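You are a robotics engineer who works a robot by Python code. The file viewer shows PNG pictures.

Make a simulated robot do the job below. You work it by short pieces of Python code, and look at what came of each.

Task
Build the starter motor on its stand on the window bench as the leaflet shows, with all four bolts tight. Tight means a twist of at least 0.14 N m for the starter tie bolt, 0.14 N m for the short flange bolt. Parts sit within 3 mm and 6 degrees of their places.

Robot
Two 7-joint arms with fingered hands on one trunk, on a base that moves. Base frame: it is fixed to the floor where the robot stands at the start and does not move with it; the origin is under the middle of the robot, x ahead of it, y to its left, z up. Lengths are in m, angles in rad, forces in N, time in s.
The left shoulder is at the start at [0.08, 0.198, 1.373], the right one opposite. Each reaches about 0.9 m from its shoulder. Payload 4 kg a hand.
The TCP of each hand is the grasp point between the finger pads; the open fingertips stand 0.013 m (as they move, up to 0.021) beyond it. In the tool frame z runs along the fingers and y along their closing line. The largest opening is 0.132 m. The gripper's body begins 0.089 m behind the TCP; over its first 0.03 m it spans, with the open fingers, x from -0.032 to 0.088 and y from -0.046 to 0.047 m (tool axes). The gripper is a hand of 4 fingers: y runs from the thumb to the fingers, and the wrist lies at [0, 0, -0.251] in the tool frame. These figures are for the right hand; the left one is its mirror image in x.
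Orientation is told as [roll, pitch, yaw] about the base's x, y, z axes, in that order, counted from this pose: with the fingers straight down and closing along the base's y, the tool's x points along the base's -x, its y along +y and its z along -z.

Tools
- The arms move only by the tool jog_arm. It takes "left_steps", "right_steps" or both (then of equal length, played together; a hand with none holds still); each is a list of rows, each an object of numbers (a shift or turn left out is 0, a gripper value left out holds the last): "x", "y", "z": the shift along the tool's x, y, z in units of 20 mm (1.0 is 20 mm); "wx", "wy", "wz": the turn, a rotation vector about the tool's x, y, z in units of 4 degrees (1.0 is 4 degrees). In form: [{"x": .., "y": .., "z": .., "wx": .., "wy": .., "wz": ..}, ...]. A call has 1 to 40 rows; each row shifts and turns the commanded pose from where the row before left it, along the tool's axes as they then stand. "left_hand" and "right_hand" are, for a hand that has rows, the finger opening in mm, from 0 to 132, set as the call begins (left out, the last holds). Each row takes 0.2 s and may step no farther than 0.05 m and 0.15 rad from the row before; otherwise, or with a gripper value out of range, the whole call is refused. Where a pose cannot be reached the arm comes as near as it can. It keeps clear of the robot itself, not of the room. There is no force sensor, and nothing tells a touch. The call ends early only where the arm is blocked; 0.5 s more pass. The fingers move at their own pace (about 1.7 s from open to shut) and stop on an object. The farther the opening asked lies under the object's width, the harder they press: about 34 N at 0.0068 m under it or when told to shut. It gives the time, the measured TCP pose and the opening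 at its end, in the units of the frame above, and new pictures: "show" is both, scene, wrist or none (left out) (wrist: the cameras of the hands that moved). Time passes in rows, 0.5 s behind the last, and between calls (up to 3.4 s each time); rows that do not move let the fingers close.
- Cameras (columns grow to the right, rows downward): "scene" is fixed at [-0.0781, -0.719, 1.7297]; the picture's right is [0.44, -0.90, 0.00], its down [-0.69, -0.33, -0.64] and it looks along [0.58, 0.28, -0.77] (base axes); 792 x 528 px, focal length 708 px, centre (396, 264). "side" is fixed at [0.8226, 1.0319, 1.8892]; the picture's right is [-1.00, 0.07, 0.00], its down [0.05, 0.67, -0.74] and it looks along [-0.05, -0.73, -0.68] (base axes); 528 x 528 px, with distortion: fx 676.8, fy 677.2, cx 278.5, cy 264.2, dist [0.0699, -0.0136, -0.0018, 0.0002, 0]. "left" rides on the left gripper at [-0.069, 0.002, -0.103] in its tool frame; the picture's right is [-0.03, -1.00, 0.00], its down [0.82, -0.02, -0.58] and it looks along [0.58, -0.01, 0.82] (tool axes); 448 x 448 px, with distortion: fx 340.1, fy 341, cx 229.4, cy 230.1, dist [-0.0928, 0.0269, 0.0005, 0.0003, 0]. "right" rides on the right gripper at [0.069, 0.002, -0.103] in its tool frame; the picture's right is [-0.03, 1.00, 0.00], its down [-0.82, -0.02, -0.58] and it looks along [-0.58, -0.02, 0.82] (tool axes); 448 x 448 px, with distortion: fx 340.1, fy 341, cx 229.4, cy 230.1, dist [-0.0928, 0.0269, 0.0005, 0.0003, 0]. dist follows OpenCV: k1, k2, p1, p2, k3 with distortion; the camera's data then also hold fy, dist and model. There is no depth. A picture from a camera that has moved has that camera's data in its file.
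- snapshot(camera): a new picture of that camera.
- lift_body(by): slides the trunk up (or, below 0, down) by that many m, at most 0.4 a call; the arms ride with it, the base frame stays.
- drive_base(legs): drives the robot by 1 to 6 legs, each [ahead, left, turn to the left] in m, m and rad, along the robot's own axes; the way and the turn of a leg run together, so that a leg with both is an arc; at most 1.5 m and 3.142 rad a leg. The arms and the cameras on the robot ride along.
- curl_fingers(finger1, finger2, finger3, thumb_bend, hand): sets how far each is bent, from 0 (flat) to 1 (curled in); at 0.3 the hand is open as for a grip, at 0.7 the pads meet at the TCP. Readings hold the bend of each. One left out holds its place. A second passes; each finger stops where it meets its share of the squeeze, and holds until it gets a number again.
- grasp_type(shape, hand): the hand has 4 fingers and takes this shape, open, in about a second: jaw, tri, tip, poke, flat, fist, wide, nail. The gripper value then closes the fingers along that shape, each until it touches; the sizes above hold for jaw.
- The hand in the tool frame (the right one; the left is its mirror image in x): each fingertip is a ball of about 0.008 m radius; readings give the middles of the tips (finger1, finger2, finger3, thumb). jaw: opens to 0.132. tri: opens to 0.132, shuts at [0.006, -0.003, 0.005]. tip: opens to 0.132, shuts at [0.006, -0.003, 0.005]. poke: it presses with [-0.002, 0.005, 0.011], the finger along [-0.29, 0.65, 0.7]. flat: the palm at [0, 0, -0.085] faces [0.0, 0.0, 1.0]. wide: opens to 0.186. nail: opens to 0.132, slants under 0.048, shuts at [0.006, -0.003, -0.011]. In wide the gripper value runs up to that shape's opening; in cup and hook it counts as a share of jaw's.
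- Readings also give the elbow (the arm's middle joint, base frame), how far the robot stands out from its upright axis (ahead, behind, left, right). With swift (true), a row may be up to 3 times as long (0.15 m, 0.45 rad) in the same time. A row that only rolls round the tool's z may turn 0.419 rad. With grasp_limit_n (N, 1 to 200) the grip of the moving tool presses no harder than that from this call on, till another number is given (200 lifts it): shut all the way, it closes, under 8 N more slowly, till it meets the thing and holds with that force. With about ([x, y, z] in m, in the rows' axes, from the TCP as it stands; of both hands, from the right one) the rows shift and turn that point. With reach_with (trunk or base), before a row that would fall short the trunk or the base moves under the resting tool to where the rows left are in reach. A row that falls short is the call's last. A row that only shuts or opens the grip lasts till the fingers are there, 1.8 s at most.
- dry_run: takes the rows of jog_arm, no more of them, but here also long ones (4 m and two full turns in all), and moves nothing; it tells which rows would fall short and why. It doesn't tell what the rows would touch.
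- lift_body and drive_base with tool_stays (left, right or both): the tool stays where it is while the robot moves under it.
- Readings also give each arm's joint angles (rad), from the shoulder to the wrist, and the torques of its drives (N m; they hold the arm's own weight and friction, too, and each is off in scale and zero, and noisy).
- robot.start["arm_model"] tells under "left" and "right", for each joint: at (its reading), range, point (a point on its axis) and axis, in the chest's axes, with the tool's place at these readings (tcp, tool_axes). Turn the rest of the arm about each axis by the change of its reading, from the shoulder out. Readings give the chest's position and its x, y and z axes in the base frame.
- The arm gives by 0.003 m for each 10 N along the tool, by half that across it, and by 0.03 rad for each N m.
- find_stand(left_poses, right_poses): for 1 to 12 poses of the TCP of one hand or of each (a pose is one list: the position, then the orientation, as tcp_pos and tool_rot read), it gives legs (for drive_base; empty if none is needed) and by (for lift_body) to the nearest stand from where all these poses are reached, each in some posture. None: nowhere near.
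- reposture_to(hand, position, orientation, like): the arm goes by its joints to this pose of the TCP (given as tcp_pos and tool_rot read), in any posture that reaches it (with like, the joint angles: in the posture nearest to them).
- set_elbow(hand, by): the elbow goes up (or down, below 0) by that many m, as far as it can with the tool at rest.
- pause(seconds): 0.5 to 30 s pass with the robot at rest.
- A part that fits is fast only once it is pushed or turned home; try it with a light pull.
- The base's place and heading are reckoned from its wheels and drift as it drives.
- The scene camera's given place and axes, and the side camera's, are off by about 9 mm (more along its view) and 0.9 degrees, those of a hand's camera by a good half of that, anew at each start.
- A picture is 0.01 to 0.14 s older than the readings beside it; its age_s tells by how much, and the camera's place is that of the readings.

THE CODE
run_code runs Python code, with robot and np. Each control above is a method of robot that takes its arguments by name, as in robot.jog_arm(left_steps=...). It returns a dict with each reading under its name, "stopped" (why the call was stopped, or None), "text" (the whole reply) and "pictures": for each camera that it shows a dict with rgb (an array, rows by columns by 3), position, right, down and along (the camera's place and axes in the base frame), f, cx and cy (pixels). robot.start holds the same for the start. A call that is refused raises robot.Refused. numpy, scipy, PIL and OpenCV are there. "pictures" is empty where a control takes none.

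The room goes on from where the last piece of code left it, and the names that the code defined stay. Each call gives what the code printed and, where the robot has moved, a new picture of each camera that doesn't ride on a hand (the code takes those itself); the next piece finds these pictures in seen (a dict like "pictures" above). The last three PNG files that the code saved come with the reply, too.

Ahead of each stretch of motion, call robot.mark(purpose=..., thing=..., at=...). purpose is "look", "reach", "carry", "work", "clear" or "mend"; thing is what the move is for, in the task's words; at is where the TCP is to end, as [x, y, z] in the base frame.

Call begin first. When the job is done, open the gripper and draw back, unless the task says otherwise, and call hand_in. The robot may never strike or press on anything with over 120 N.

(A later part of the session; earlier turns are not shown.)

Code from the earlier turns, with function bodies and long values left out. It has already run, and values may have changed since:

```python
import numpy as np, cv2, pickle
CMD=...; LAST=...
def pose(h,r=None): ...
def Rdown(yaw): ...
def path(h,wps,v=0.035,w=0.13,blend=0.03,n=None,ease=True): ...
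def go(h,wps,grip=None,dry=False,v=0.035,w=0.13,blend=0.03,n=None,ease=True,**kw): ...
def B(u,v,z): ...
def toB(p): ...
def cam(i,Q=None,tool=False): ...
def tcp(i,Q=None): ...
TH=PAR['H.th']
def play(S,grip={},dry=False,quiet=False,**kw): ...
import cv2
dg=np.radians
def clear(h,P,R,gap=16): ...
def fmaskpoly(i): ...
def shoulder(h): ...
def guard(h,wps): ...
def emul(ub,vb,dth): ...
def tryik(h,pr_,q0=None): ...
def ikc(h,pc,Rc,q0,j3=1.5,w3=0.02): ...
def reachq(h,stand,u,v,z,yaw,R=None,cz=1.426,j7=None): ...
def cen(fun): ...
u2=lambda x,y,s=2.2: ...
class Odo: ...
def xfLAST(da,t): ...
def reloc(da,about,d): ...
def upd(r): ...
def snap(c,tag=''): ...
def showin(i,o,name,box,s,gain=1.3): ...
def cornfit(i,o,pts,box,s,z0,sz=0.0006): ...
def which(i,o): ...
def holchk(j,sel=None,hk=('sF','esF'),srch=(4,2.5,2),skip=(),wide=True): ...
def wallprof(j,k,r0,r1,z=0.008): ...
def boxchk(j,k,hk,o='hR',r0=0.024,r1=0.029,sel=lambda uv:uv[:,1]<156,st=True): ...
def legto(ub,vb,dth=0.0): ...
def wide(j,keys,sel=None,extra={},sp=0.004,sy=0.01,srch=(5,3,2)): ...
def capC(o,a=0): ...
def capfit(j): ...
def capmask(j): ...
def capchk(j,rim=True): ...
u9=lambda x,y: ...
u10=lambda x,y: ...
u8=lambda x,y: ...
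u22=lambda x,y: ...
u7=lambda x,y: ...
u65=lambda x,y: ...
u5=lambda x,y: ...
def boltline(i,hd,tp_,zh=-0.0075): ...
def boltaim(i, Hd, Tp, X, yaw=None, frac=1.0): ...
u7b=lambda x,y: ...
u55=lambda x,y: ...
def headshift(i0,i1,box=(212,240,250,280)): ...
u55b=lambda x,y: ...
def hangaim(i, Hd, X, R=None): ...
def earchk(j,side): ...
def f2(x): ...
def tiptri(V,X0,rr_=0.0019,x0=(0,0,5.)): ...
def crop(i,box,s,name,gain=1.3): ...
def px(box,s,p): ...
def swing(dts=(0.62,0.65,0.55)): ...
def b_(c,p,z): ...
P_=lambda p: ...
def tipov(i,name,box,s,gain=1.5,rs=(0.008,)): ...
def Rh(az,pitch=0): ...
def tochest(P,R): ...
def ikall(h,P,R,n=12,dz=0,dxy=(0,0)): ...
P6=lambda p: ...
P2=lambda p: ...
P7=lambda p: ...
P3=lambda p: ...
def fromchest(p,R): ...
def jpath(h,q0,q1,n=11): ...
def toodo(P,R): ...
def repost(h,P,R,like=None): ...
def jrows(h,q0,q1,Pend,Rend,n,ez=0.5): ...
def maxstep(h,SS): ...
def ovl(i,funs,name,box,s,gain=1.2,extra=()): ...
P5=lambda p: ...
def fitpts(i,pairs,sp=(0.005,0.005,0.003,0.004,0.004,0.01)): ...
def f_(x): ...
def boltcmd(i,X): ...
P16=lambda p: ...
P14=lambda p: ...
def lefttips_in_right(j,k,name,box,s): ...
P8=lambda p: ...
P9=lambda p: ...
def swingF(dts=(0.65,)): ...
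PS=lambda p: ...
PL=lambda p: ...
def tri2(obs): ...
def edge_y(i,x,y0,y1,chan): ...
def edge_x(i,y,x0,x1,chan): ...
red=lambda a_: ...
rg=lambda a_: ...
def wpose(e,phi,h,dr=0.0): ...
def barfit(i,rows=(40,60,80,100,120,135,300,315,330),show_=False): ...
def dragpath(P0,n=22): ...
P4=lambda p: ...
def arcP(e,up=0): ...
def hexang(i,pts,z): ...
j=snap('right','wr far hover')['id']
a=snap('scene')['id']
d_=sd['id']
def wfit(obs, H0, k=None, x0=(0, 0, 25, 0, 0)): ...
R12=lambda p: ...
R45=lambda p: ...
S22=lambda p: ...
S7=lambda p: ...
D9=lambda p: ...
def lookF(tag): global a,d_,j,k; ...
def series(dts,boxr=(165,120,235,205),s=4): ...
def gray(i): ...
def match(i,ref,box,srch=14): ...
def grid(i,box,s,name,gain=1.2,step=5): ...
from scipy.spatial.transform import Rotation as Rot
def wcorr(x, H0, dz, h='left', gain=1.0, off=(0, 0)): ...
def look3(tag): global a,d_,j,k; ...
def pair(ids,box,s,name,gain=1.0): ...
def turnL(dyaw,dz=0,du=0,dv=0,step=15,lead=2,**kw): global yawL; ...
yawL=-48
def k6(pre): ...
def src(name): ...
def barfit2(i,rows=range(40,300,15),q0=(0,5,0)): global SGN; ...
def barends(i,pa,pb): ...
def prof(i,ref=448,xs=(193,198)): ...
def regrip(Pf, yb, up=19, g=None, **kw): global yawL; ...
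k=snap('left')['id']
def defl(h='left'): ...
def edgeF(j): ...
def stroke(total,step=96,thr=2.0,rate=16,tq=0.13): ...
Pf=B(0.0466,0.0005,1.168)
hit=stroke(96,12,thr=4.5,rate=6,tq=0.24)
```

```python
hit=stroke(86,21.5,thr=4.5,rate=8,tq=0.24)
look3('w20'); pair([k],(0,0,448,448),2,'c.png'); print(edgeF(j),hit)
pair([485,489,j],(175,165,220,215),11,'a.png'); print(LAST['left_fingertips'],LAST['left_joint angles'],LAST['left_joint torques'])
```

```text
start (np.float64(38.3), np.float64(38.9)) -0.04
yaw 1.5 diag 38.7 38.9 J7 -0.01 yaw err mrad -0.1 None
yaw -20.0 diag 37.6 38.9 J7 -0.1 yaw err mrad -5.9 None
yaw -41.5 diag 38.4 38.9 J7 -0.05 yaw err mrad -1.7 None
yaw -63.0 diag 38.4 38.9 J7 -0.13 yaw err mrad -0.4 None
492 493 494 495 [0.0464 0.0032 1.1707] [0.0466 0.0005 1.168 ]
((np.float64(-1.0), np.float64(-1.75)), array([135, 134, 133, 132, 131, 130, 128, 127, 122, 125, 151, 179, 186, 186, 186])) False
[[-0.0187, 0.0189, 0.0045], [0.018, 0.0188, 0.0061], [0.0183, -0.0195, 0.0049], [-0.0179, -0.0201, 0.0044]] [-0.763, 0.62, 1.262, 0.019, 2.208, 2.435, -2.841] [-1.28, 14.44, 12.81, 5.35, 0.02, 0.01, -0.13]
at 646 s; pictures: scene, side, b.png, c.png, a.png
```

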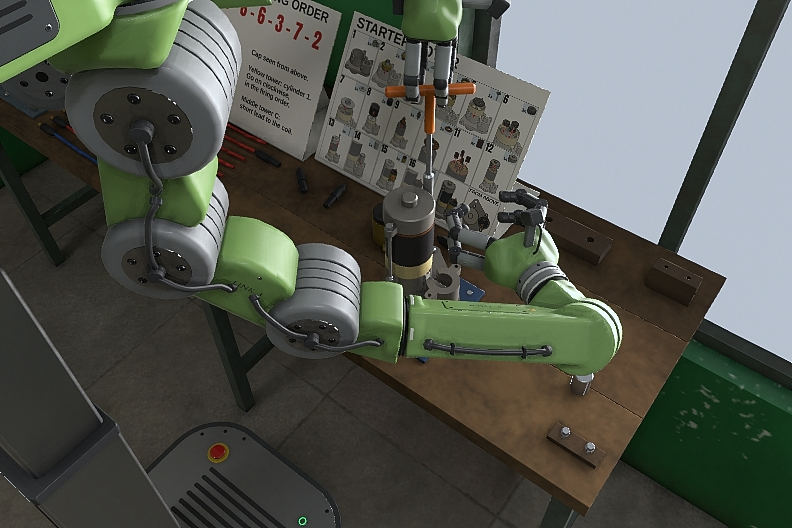

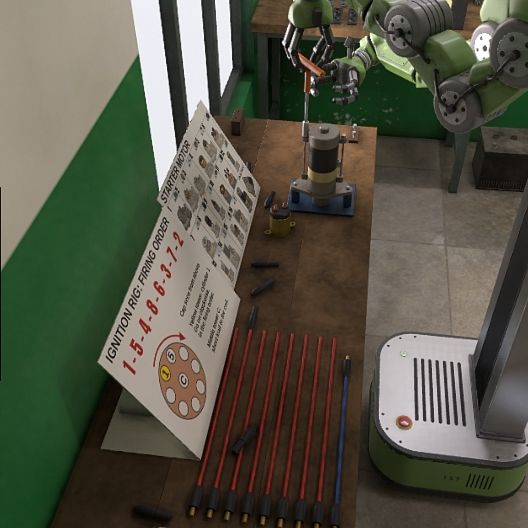

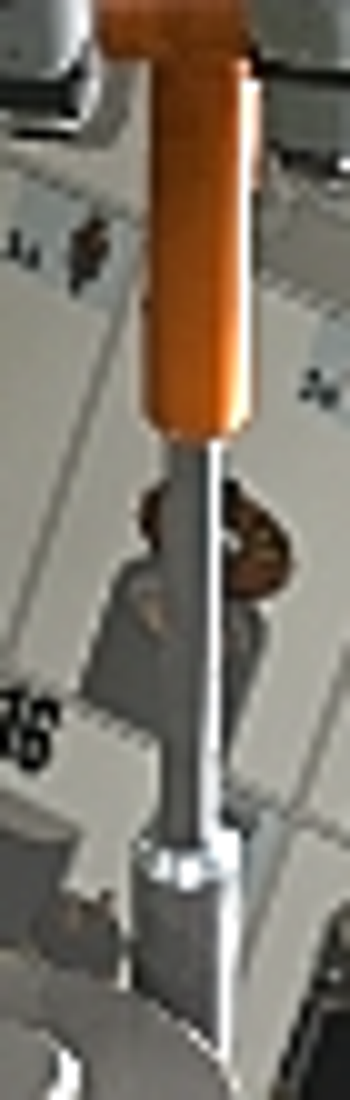

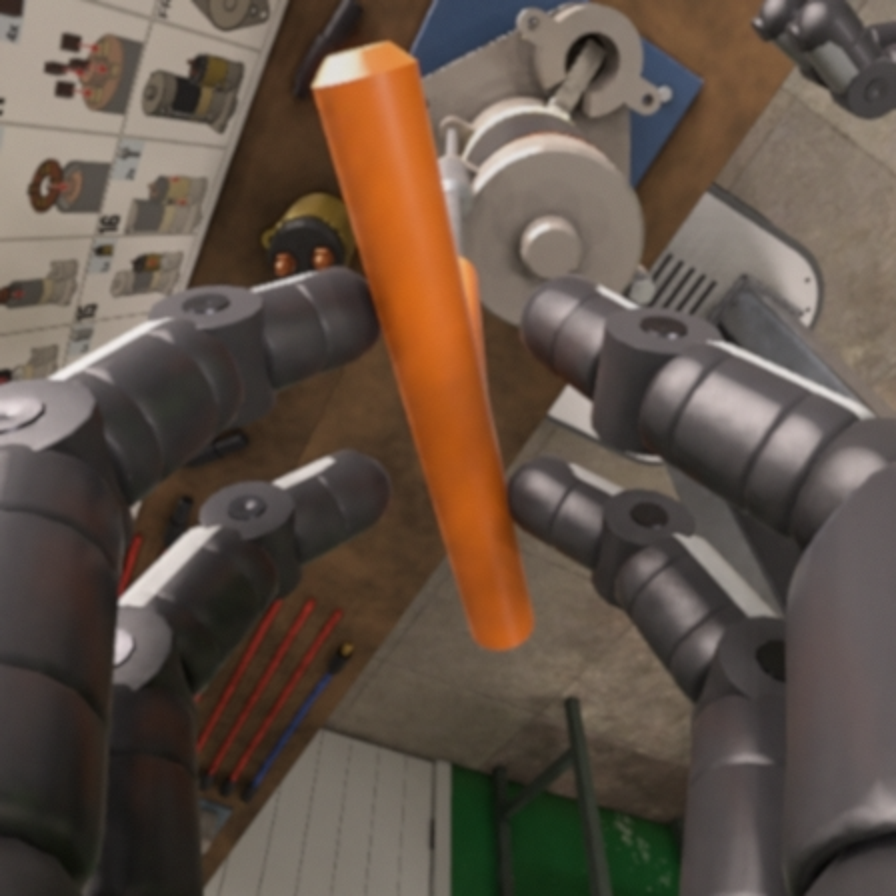

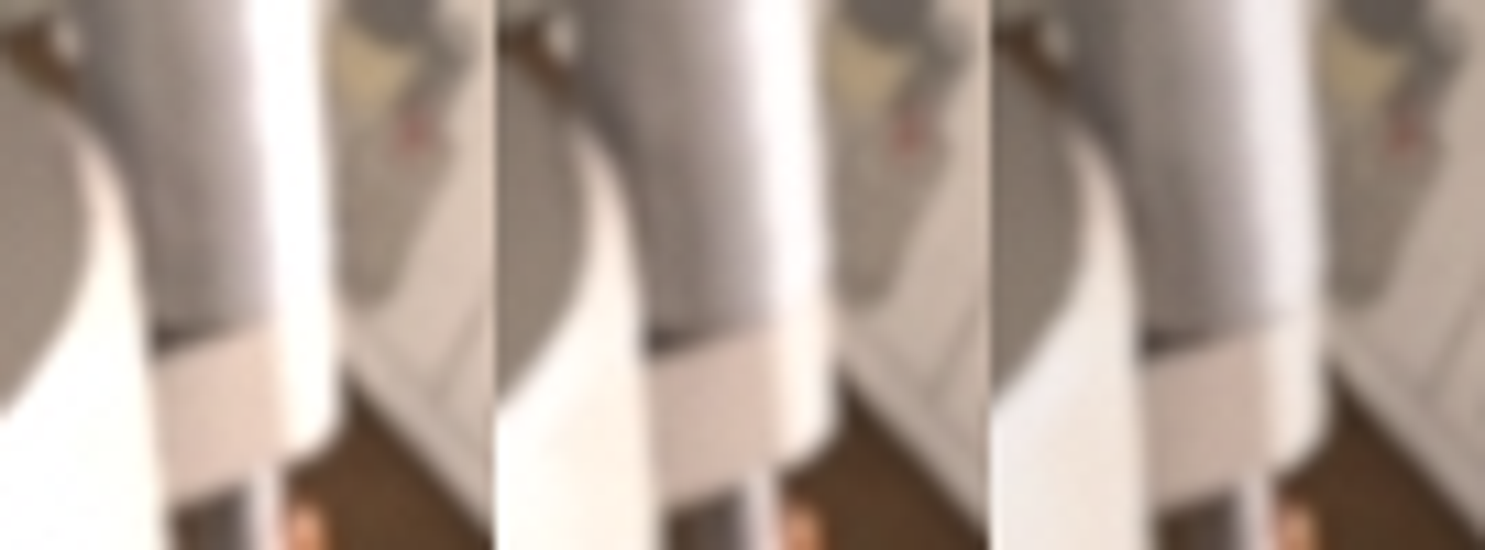

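```python
def match(i,ref,box,srch=14,up=8):
    T=gray(ref)[box[1]:box[3],box[0]:box[2]]; I=gray(i)[box[1]-srch:box[3]+srch,box[0]-srch:box[2]+srch]
    T=cv2.resize(T,None,fx=up,fy=up,interpolation=cv2.INTER_CUBIC); I=cv2.resize(I,None,fx=up,fy=up,interpolation=cv2.INTER_CUBIC)
    m=cv2.matchTemplate(I,T,cv2.TM_CCOEFF_NORMED); y,x=np.unravel_index(np.argmax(m),m.shape); return float(x/up-srch),float(y/up-srch),round(float(m.max()),2)
for nm,box in [('ear',(188,200,210,212)),('cap top back',(125,158,180,172)),('cap rim front',(110,222,165,238)),('cap bottom',(160,236,194,256)),('near ear',(62,240,88,258)),('flange',(210,290,236,312)),('ring',(130,315,170,345))]:
    print(nm,[match(i,473,box,4) for i in (444,448,481,485,489,493)])
pair([473,j],(55,150,220,280),5,'a.png')
pair([474,a],(375,175,445,260),10,'c.png',1.4); pair([475,d_],(295,110,355,200),10,'b.png',1.4)
```

```text
ear [(2.875, 4.0, 0.96), (0.75, 2.5, 0.99), (0.125, -0.125, 1.0), (0.0, 0.125, 1.0), (0.0, 0.375, 1.0), (-0.25, 0.5, 0.99)]
cap top back [(0.375, 2.125, 0.91), (0.375, 2.0, 0.93), (0.0, -0.125, 1.0), (0.0, 0.125, 1.0), (0.0, -0.375, 0.99), (0.0, -0.75, 0.97)]
cap rim front [(4.0, 3.875, 0.97), (4.0, 3.0, 0.98), (0.125, -0.125, 1.0), (0.0, 0.125, 1.0), (0.25, -1.25, 0.99), (2.625, -2.0, 0.96)]
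cap bottom [(0.875, 3.125, 1.0), (0.75, 2.875, 1.0), (0.125, -0.125, 1.0), (-0.125, 0.125, 1.0), (0.0, -0.5, 1.0), (0.125, -1.875, 0.97)]
near ear [(0.75, 0.75, 0.96), (0.875, 0.875, 0.93), (0.125, 0.0, 0.99), (0.0, 0.0, 1.0), (-0.25, -0.875, 0.95), (-0.375, -0.875, 0.87)]
flange [(0.25, 1.25, 1.0), (0.5, 1.5, 1.0), (0.125, -0.125, 1.0), (0.0, 0.0, 1.0), (0.0, 0.125, 1.0), (0.0, 0.125, 1.0)]
ring [(1.0, 1.5, 1.0), (1.0, 1.625, 1.0), (0.125, 0.0, 1.0), (-0.125, 0.125, 1.0), (0.0, 0.25, 1.0), (0.125, 0.125, 1.0)]
at 646 s; pictures: a.png, c.png, b.png
```

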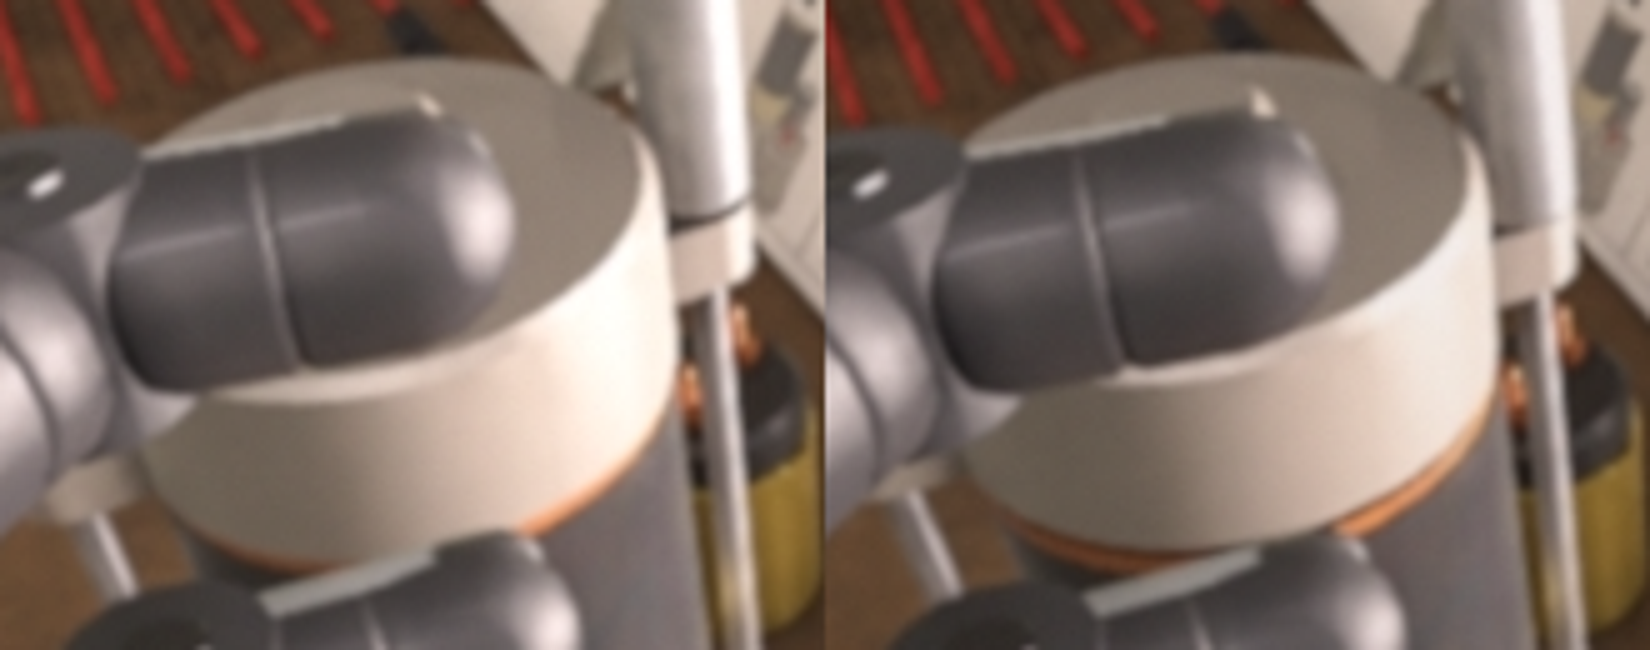

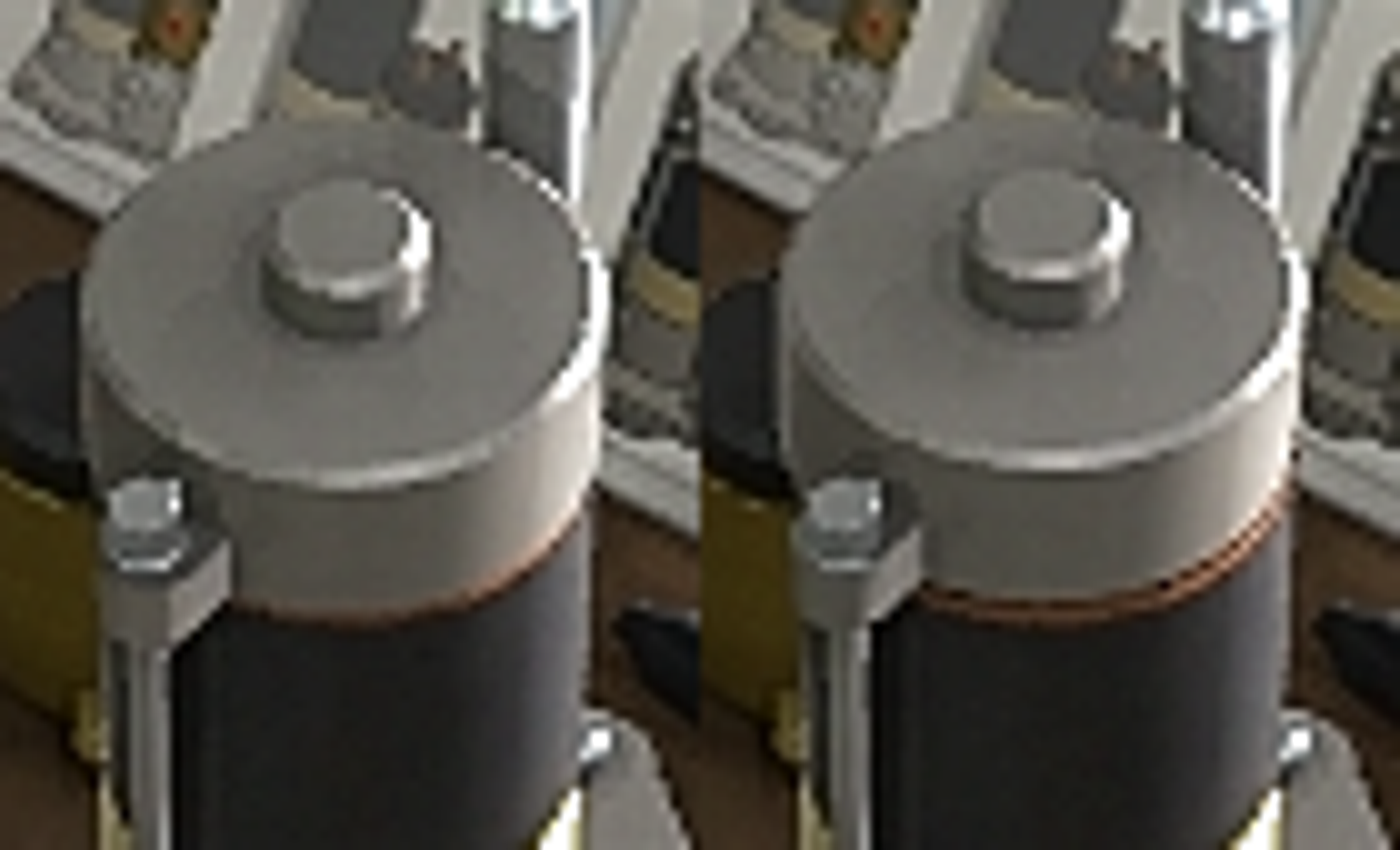

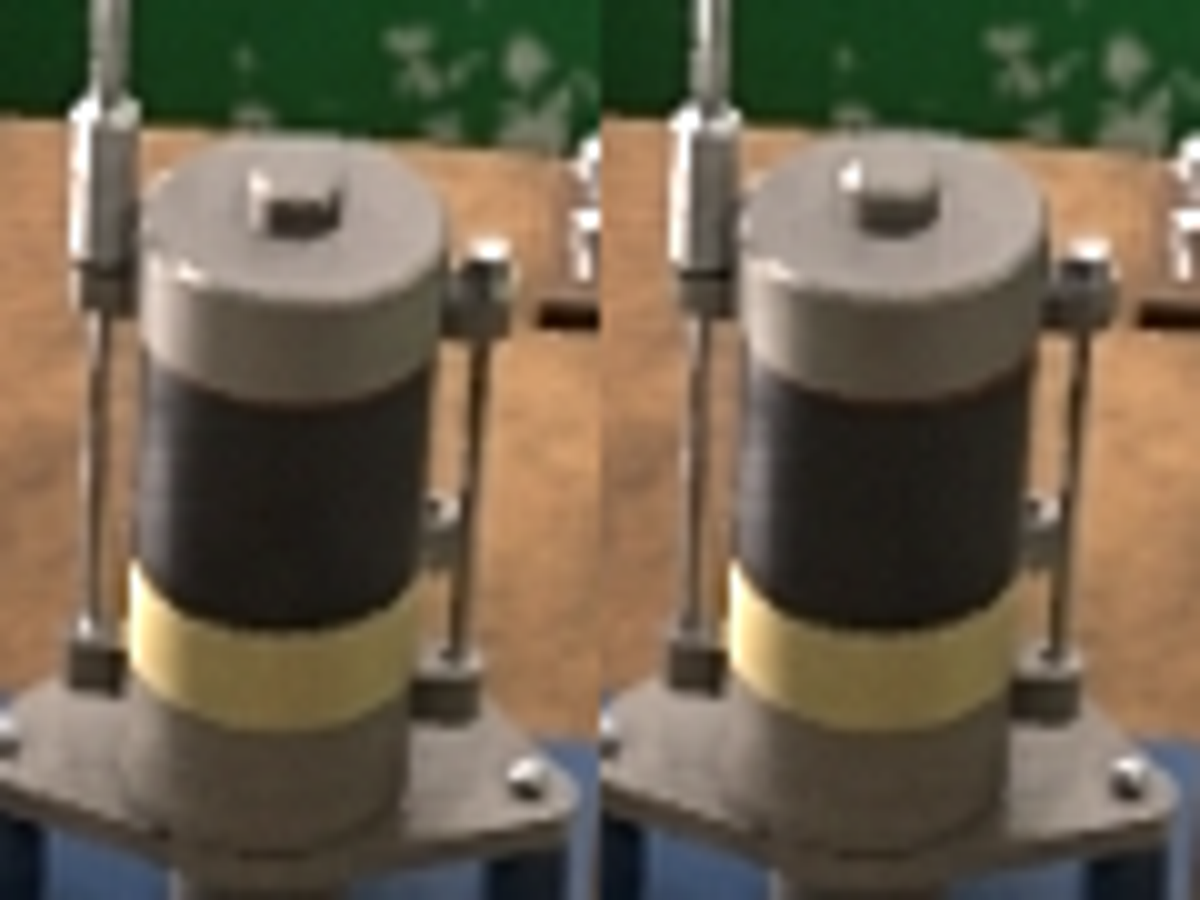

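```python
robot.mark(purpose='mend',thing='back the far tie bolt off until the cap lies flat',at=list(Pf))
j_t=j; a_t=a
turnL(210,step=15)
look3('w21'); 
for nm,box in [('ear',(188,200,210,212)),('cap top back',(125,158,180,172)),('cap bottom',(160,236,194,256)),('near ear',(62,240,88,258)),('flange',(210,290,236,312))]:
    print(nm,[match(i,473,box,4) for i in (485,493,j)])
pair([473,j],(55,150,220,280),5,'a.png')
pair([474,a],(375,175,445,260),10,'b.png',1.4); pair([k],(0,0,448,448),2,'c.png')
```

```text
left pos [ 0.6474 -0.4221  1.17  ] rpy [-0.002  0.001  2.36 ] | meas-cmd mm [ 0.7 -1.4  2. ] mrad [ 0.7 -2.1 -2.6] w 0.0214 t 649.7
496 497 498 499 [ 0.0484 -0.0006  1.1703] [0.0466 0.0005 1.168 ]
ear [(0.0, 0.125, 1.0), (-0.25, 0.5, 0.99), (-0.125, 1.5, 0.98)]
cap top back [(0.0, 0.125, 1.0), (0.0, -0.75, 0.97), (-0.25, 0.375, 0.98)]
cap bottom [(-0.125, 0.125, 1.0), (0.125, -1.875, 0.97), (-0.25, 0.875, 1.0)]
near ear [(0.0, 0.0, 1.0), (-0.375, -0.875, 0.87), (-0.5, 0.0, 0.96)]
flange [(0.0, 0.0, 1.0), (0.0, 0.125, 1.0), (-0.25, 0.125, 1.0)]
at 650 s; pictures: scene, side, a.png, b.png, c.png
```

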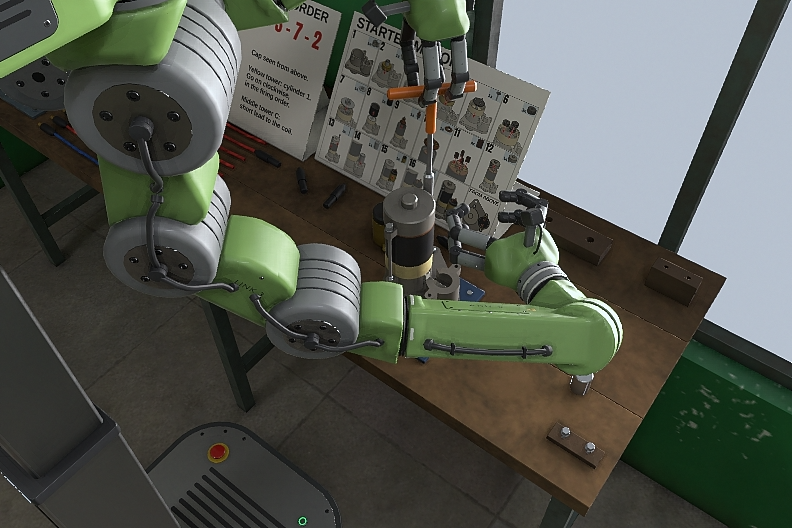

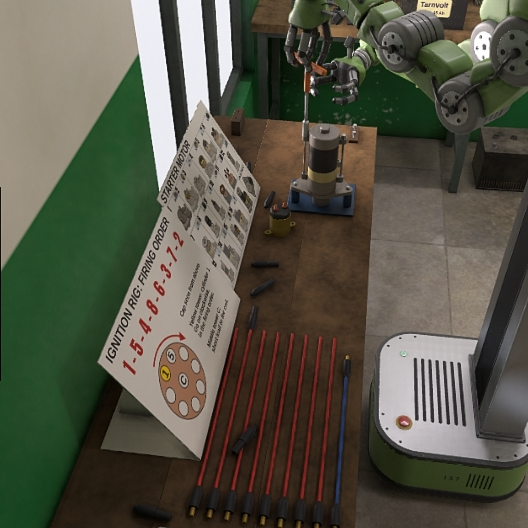

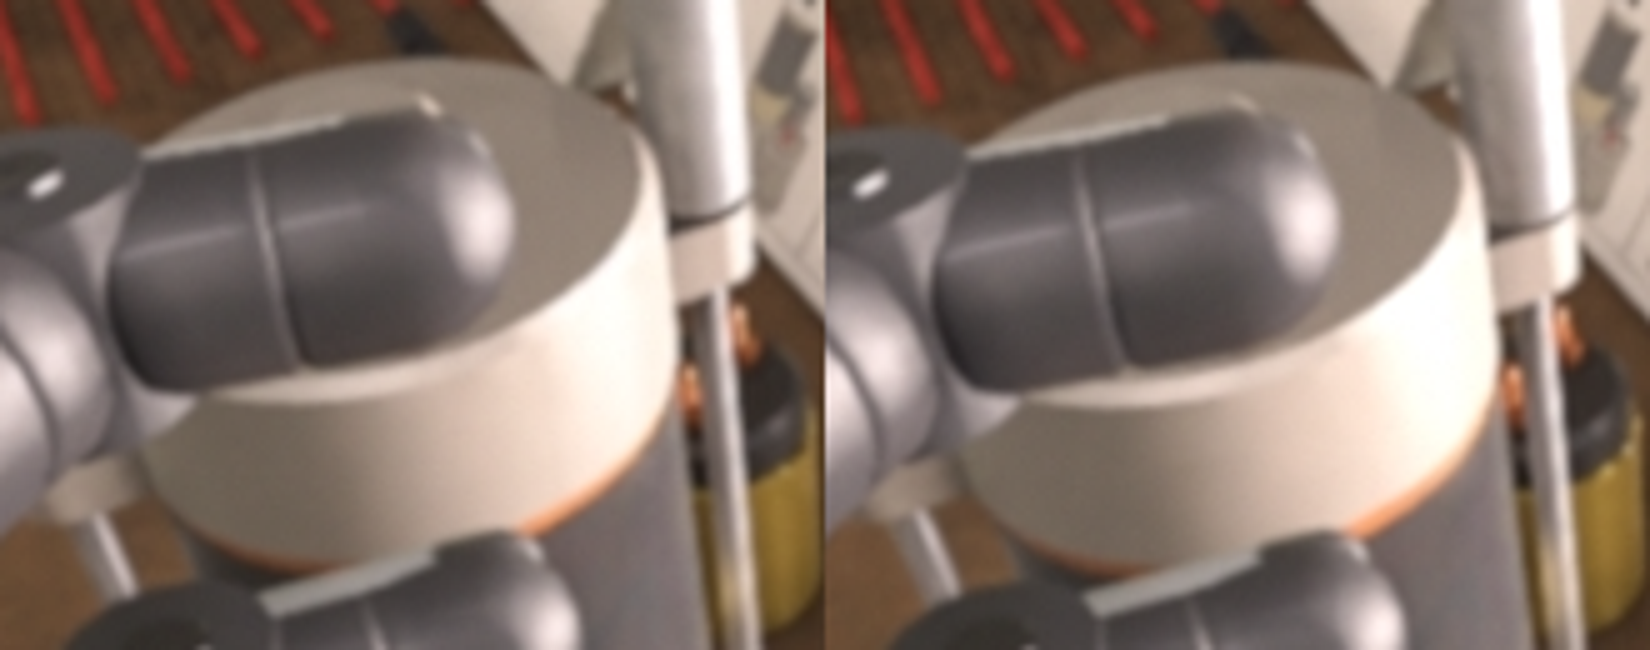

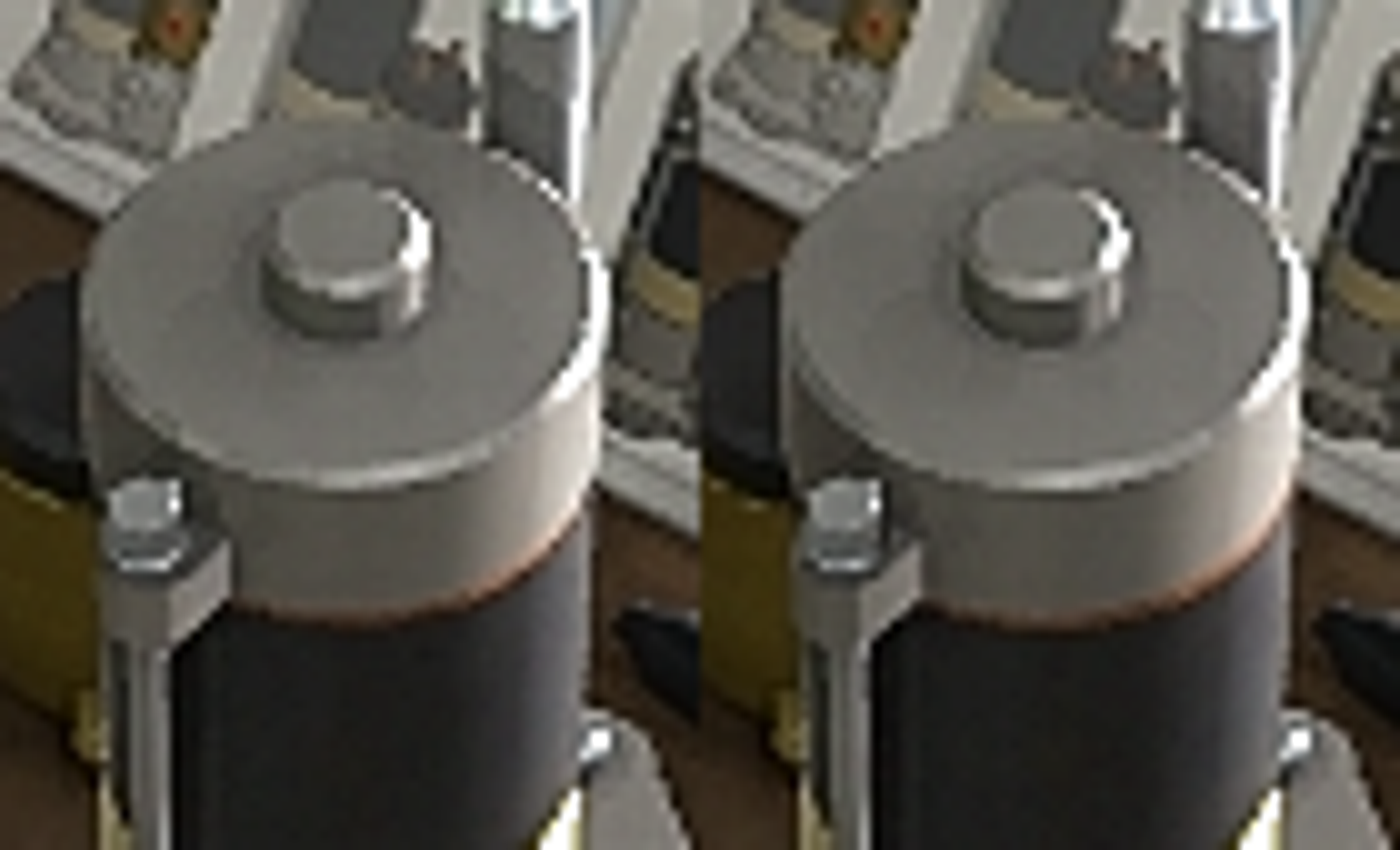

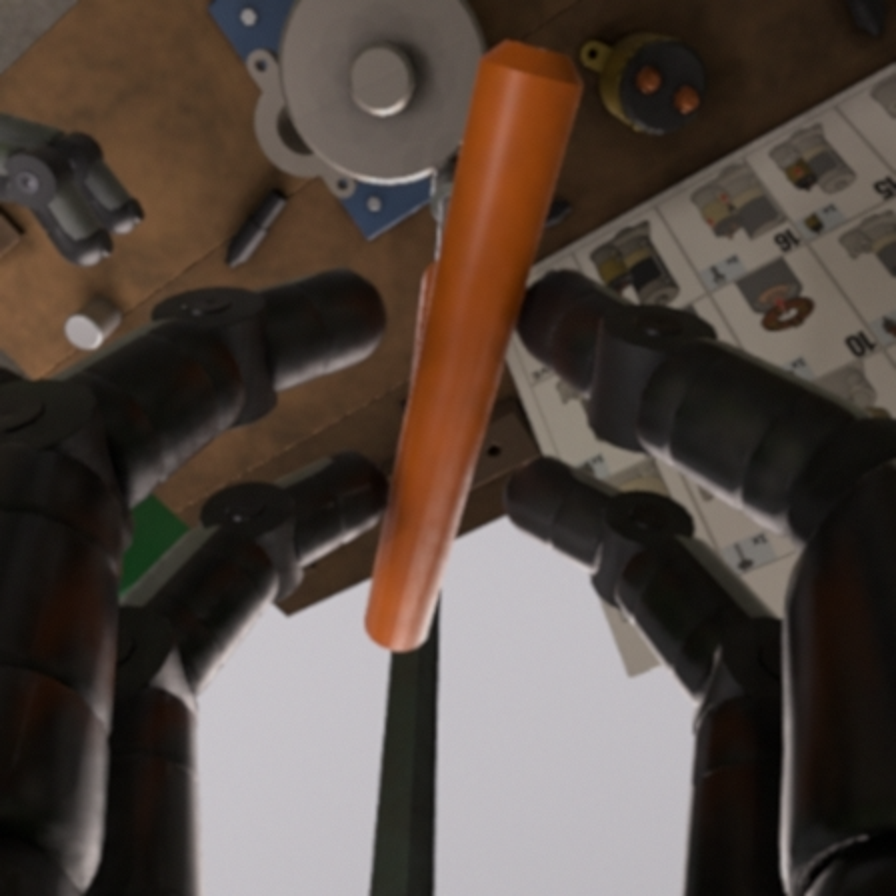

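```python
robot.mark(purpose='reach',thing='wrench T-bar, fingertips under it',at=list(B(0.0466,0.001,1.153)))
yawL=133
r=play({'left':[(B(0.0466,0.0008,1.1675),Rdown(TH+dg(140))),(B(0.0466,0.001,1.164),Rdown(TH+dg(134))),(B(0.0466,0.001,1.157),Rdown(TH+dg(133))),(B(0.0466,0.001,1.153),Rdown(TH+dg(133)))]})
upd(robot.curl_fingers(finger1=0.69,finger2=0.69,finger3=0.69,thumb_bend=0.69,hand='left'))
print(np.round(np.array(LAST['left_fingertips'])*1000,1).tolist(),LAST['left_bend'],LAST['left_grip_width'],LAST['left_shape'])
look3('w22'); pair([k],(0,0,448,448),2,'c.png')
for z_ in (1.193,1.185):
    print(guard('left',[(B(0.0466,0.001,z_),Rdown(TH+dg(133))),(B(-0.0493,0.001,z_),Rdown(TH+dg(229))),(B(-0.0493,0.001,1.155),Rdown(TH+dg(229)))]))
go('left',[(B(0.0466,0.001,1.193),Rdown(TH+dg(133))),(B(-0.0493,0.001,1.193),Rdown(TH+dg(229))),(B(-0.0493,0.001,1.155),Rdown(TH+dg(229)))],dry=True)
```

```text
left pos [ 0.6476 -0.4202  1.1543] rpy [-0.002  0.003  2.118] | meas-cmd mm [0.9 0.  1.3] mrad [-1.5 -3.3 -0.2] w 0.0225 t 651.0
[[-18.7, 10.2, 5.2], [18.0, 9.5, 5.0], [18.1, -9.4, 5.0], [-18.3, -10.6, 5.9]] [0.69, 0.69, 0.69, 0.69] 0.0048 fingers
500 501 502 503 [0.0483 0.0004 1.1544] [0.0466 0.001  1.153 ]
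guard (r,dz,margin) [(0.548, -0.218, 0.059), (0.483, -0.218, -0.006), (0.483, -0.256, -0.003)]
None
guard (r,dz,margin) [(0.548, -0.226, 0.064), (0.483, -0.226, -0.001), (0.483, -0.256, 0.001)]
None
every row is in reach
left fingertips at the last pose, as now bent (base frame): [[0.537, -0.425, 1.151], [0.566, -0.404, 1.151], [0.554, -0.388, 1.151], [0.525, -0.409, 1.15]]
at 652 s; pictures: scene, side, a.png, b.png, c.png
```

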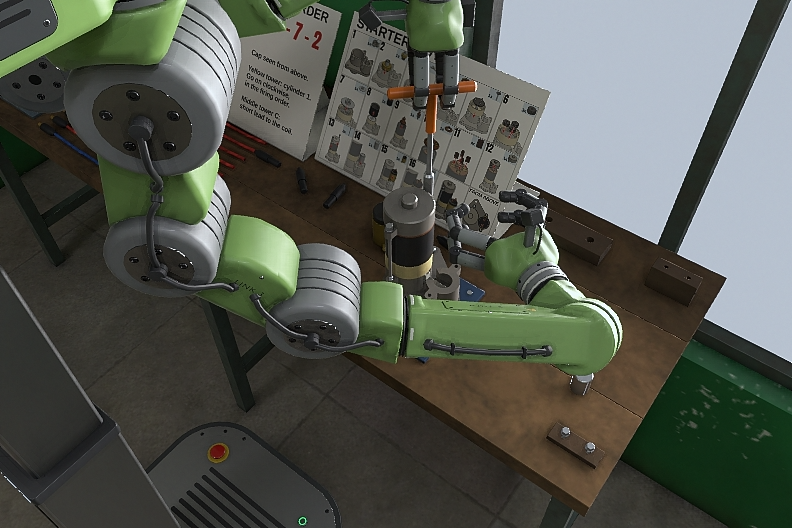

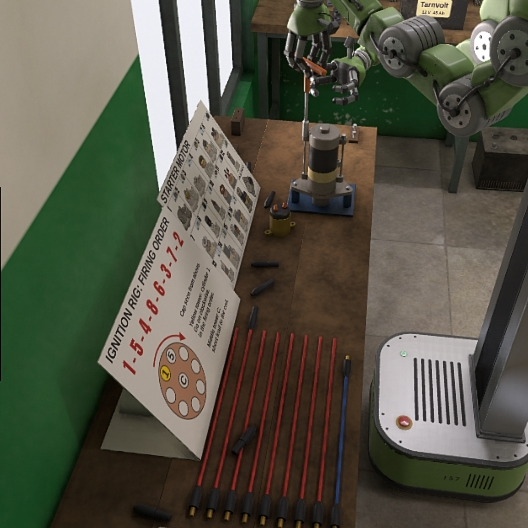

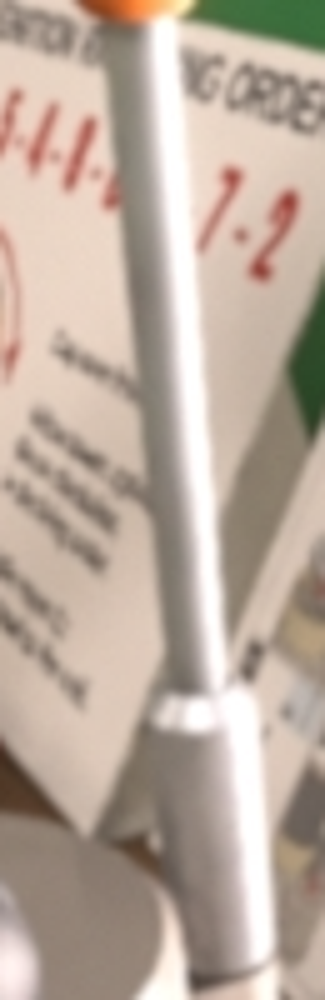

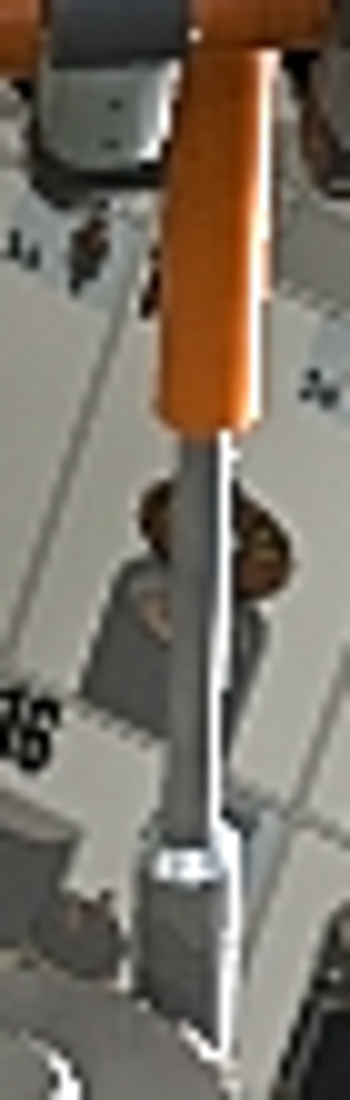

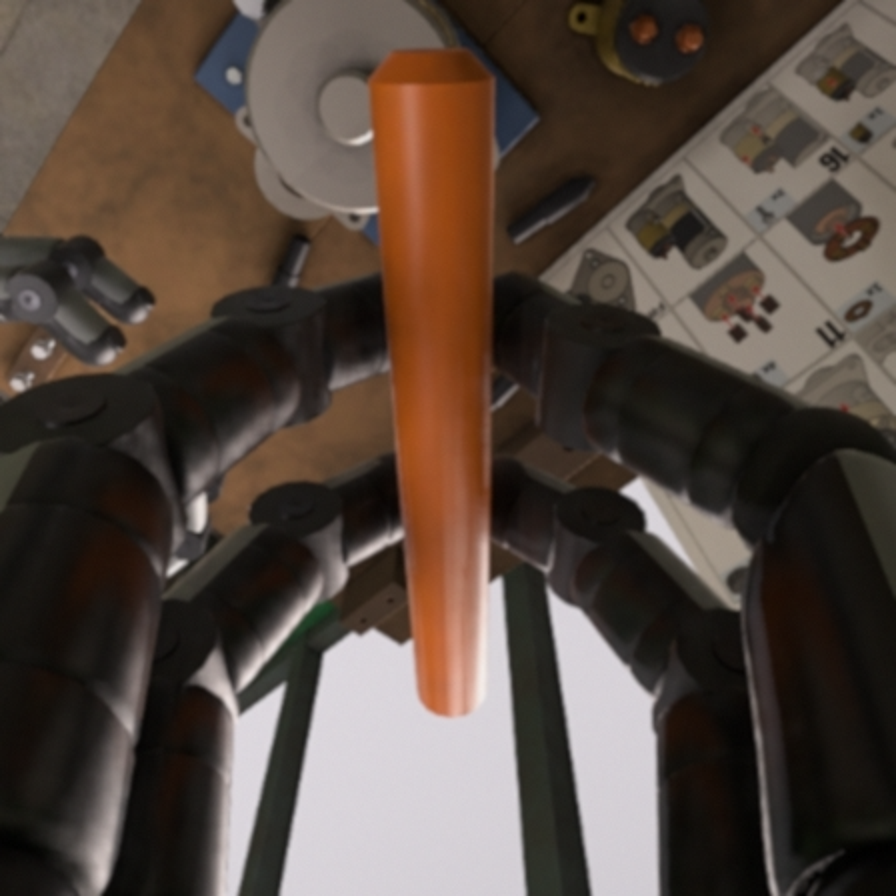

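```python
src('_play')
yawL=229
PN=B(-0.0498,0.0,1.179)
robot.mark(purpose='carry',thing='socket wrench to the near tie bolt',at=list(PN))
R133=Rdown(TH+dg(133)); R229=Rdown(TH+dg(229))
S=[(B(0.0466,0.001,z_),R133) for z_ in (1.1555,1.159,1.163,1.168,1.174)]
sv=list(CMD['left']); CMD['left']=[S[-1][0],R133]
S+=path('left',[(B(0.0466,0.001,1.194),Rdown(TH+dg(140))),(B(-0.0498,0.0,1.194),Rdown(TH+dg(222))),(PN,R229)],v=0.02,w=0.12,blend=0.012)
CMD['left']=sv
print(len(S))
r=play({'left':S,'right':[tuple(CMD['right'])]*len(S)},grip={'right':130})
def lookN(tag):
    global k,j,a,d_
    k=snap('left',tag)['id']; j=snap('right',tag)['id']; a=snap('scene',tag)['id']; d_=snap('side',tag)['id']
    crop(j,(0,30,110,260),5,'a.png',1.0); crop(a,(372,120,412,245),9,'b.png',1.4); crop(d_,(322,35,367,150),9,'c.png',1.4)
    print(k,j,a,d_,toB(tcp(k)[0]),toB(CMD['left'][0]))
lookN('n0'); print(LAST['left_bend'],LAST['left_shape'])
```

```text
None
24
left pos [ 0.552  -0.3992  1.18  ] rpy [-0.001  0.    -2.488] | meas-cmd mm [-0.1  2.5  1. ] mrad [0.8 0.6 1.4] w 0.0023 t 657.9
right pos [ 0.5933 -0.5222  1.0377] rpy [-0.041  1.467 -2.336] | meas-cmd mm [ 2.8 -0.3 -4.3] mrad [3.6 2.5 2.2] w 0.1292 t 657.9
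504 505 506 507 [-0.0487  0.0028  1.1805] [-0.0498  0.      1.179 ]
[0.69, 0.71, 0.7, 0.69] fingers
at 658 s; pictures: scene, side, a.png, b.png, c.png
```

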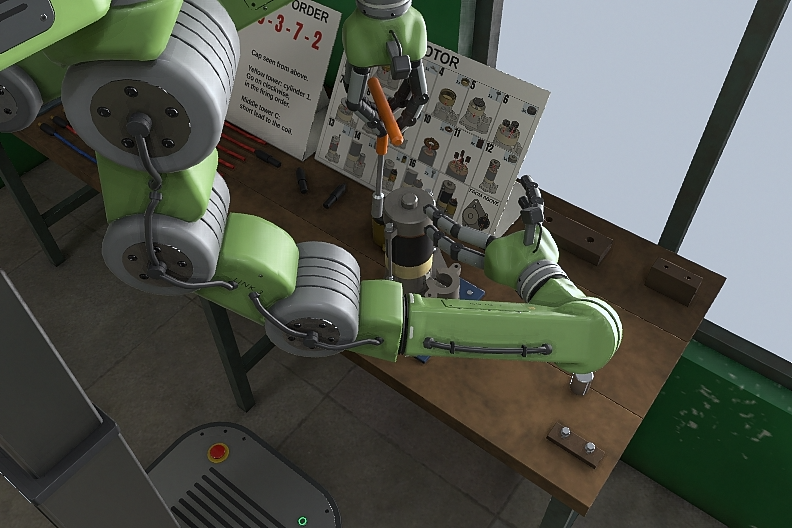

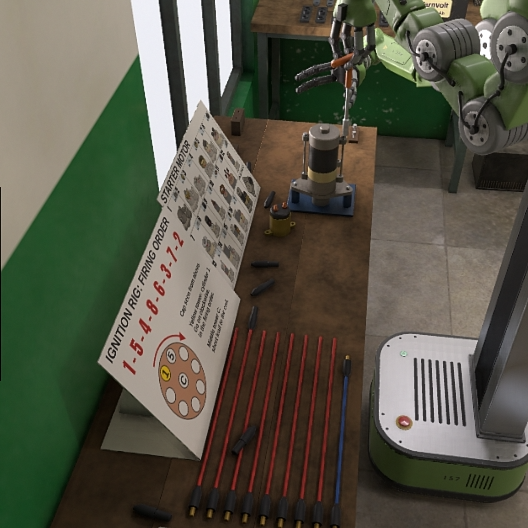

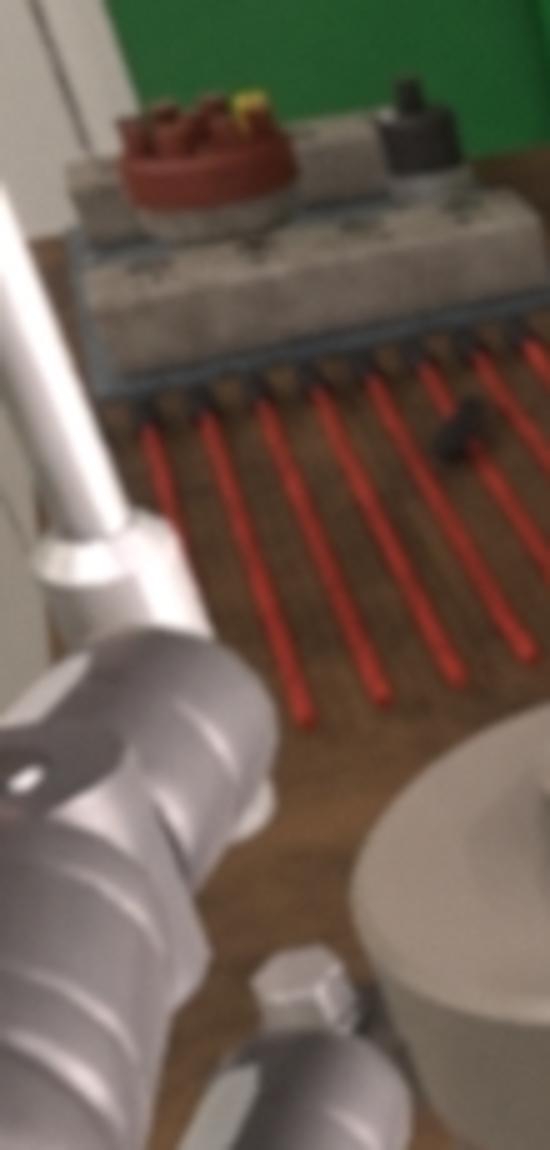

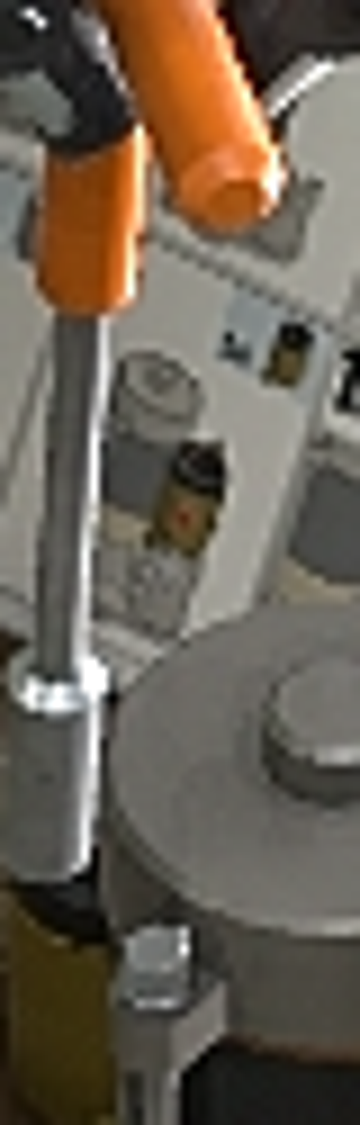

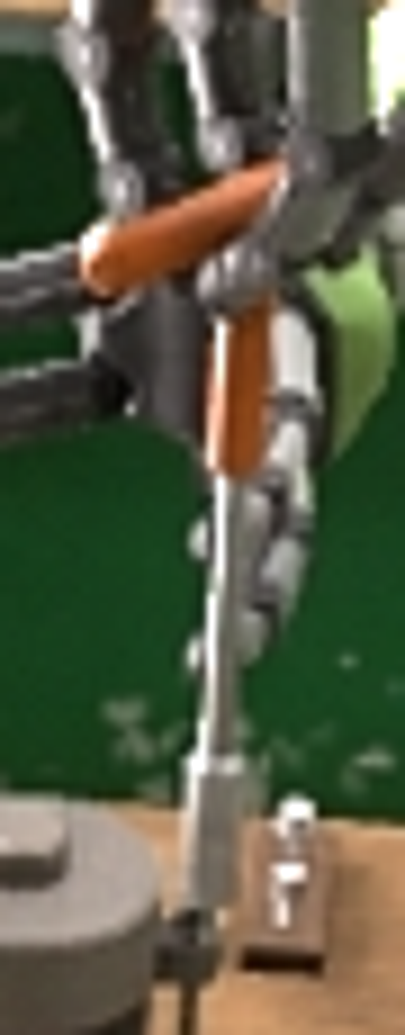

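```python
j0=j;a0=a
for dt in (0.6,0.9,1.1):
    upd(robot.pause(seconds=dt)); p=snap('right'); print(p['id'],LAST['t'],match(p['id'],j0,(15,122,42,150),12),np.round(LAST['left_bend'],3))
print(np.round(np.array(LAST['left_fingertips'])*1000,1).tolist())
crop(p['id'],(178,165,218,210),18,'a.png',1.0); crop(p['id'],(42,210,82,245),20,'b.png',1.0); pair([k,j],(0,0,448,448),2,'c.png')
print(toB(cam(j)['position']))
```

```text
508 658.5 (5.125, 2.875, 0.99) [0.7  0.71 0.7  0.69]
509 659.4 (3.875, 2.875, 0.99) [0.7  0.71 0.7  0.69]
510 660.5 (4.0, 2.875, 1.0) [0.7  0.71 0.7  0.69]
[[-17.7, 8.6, 5.9], [17.8, 6.2, 4.2], [18.3, -7.9, 4.9], [-19.1, -8.0, 5.4]]
[-0.0331 -0.1957  1.1204]
at 661 s; pictures: scene, side, a.png, b.png, c.png
```

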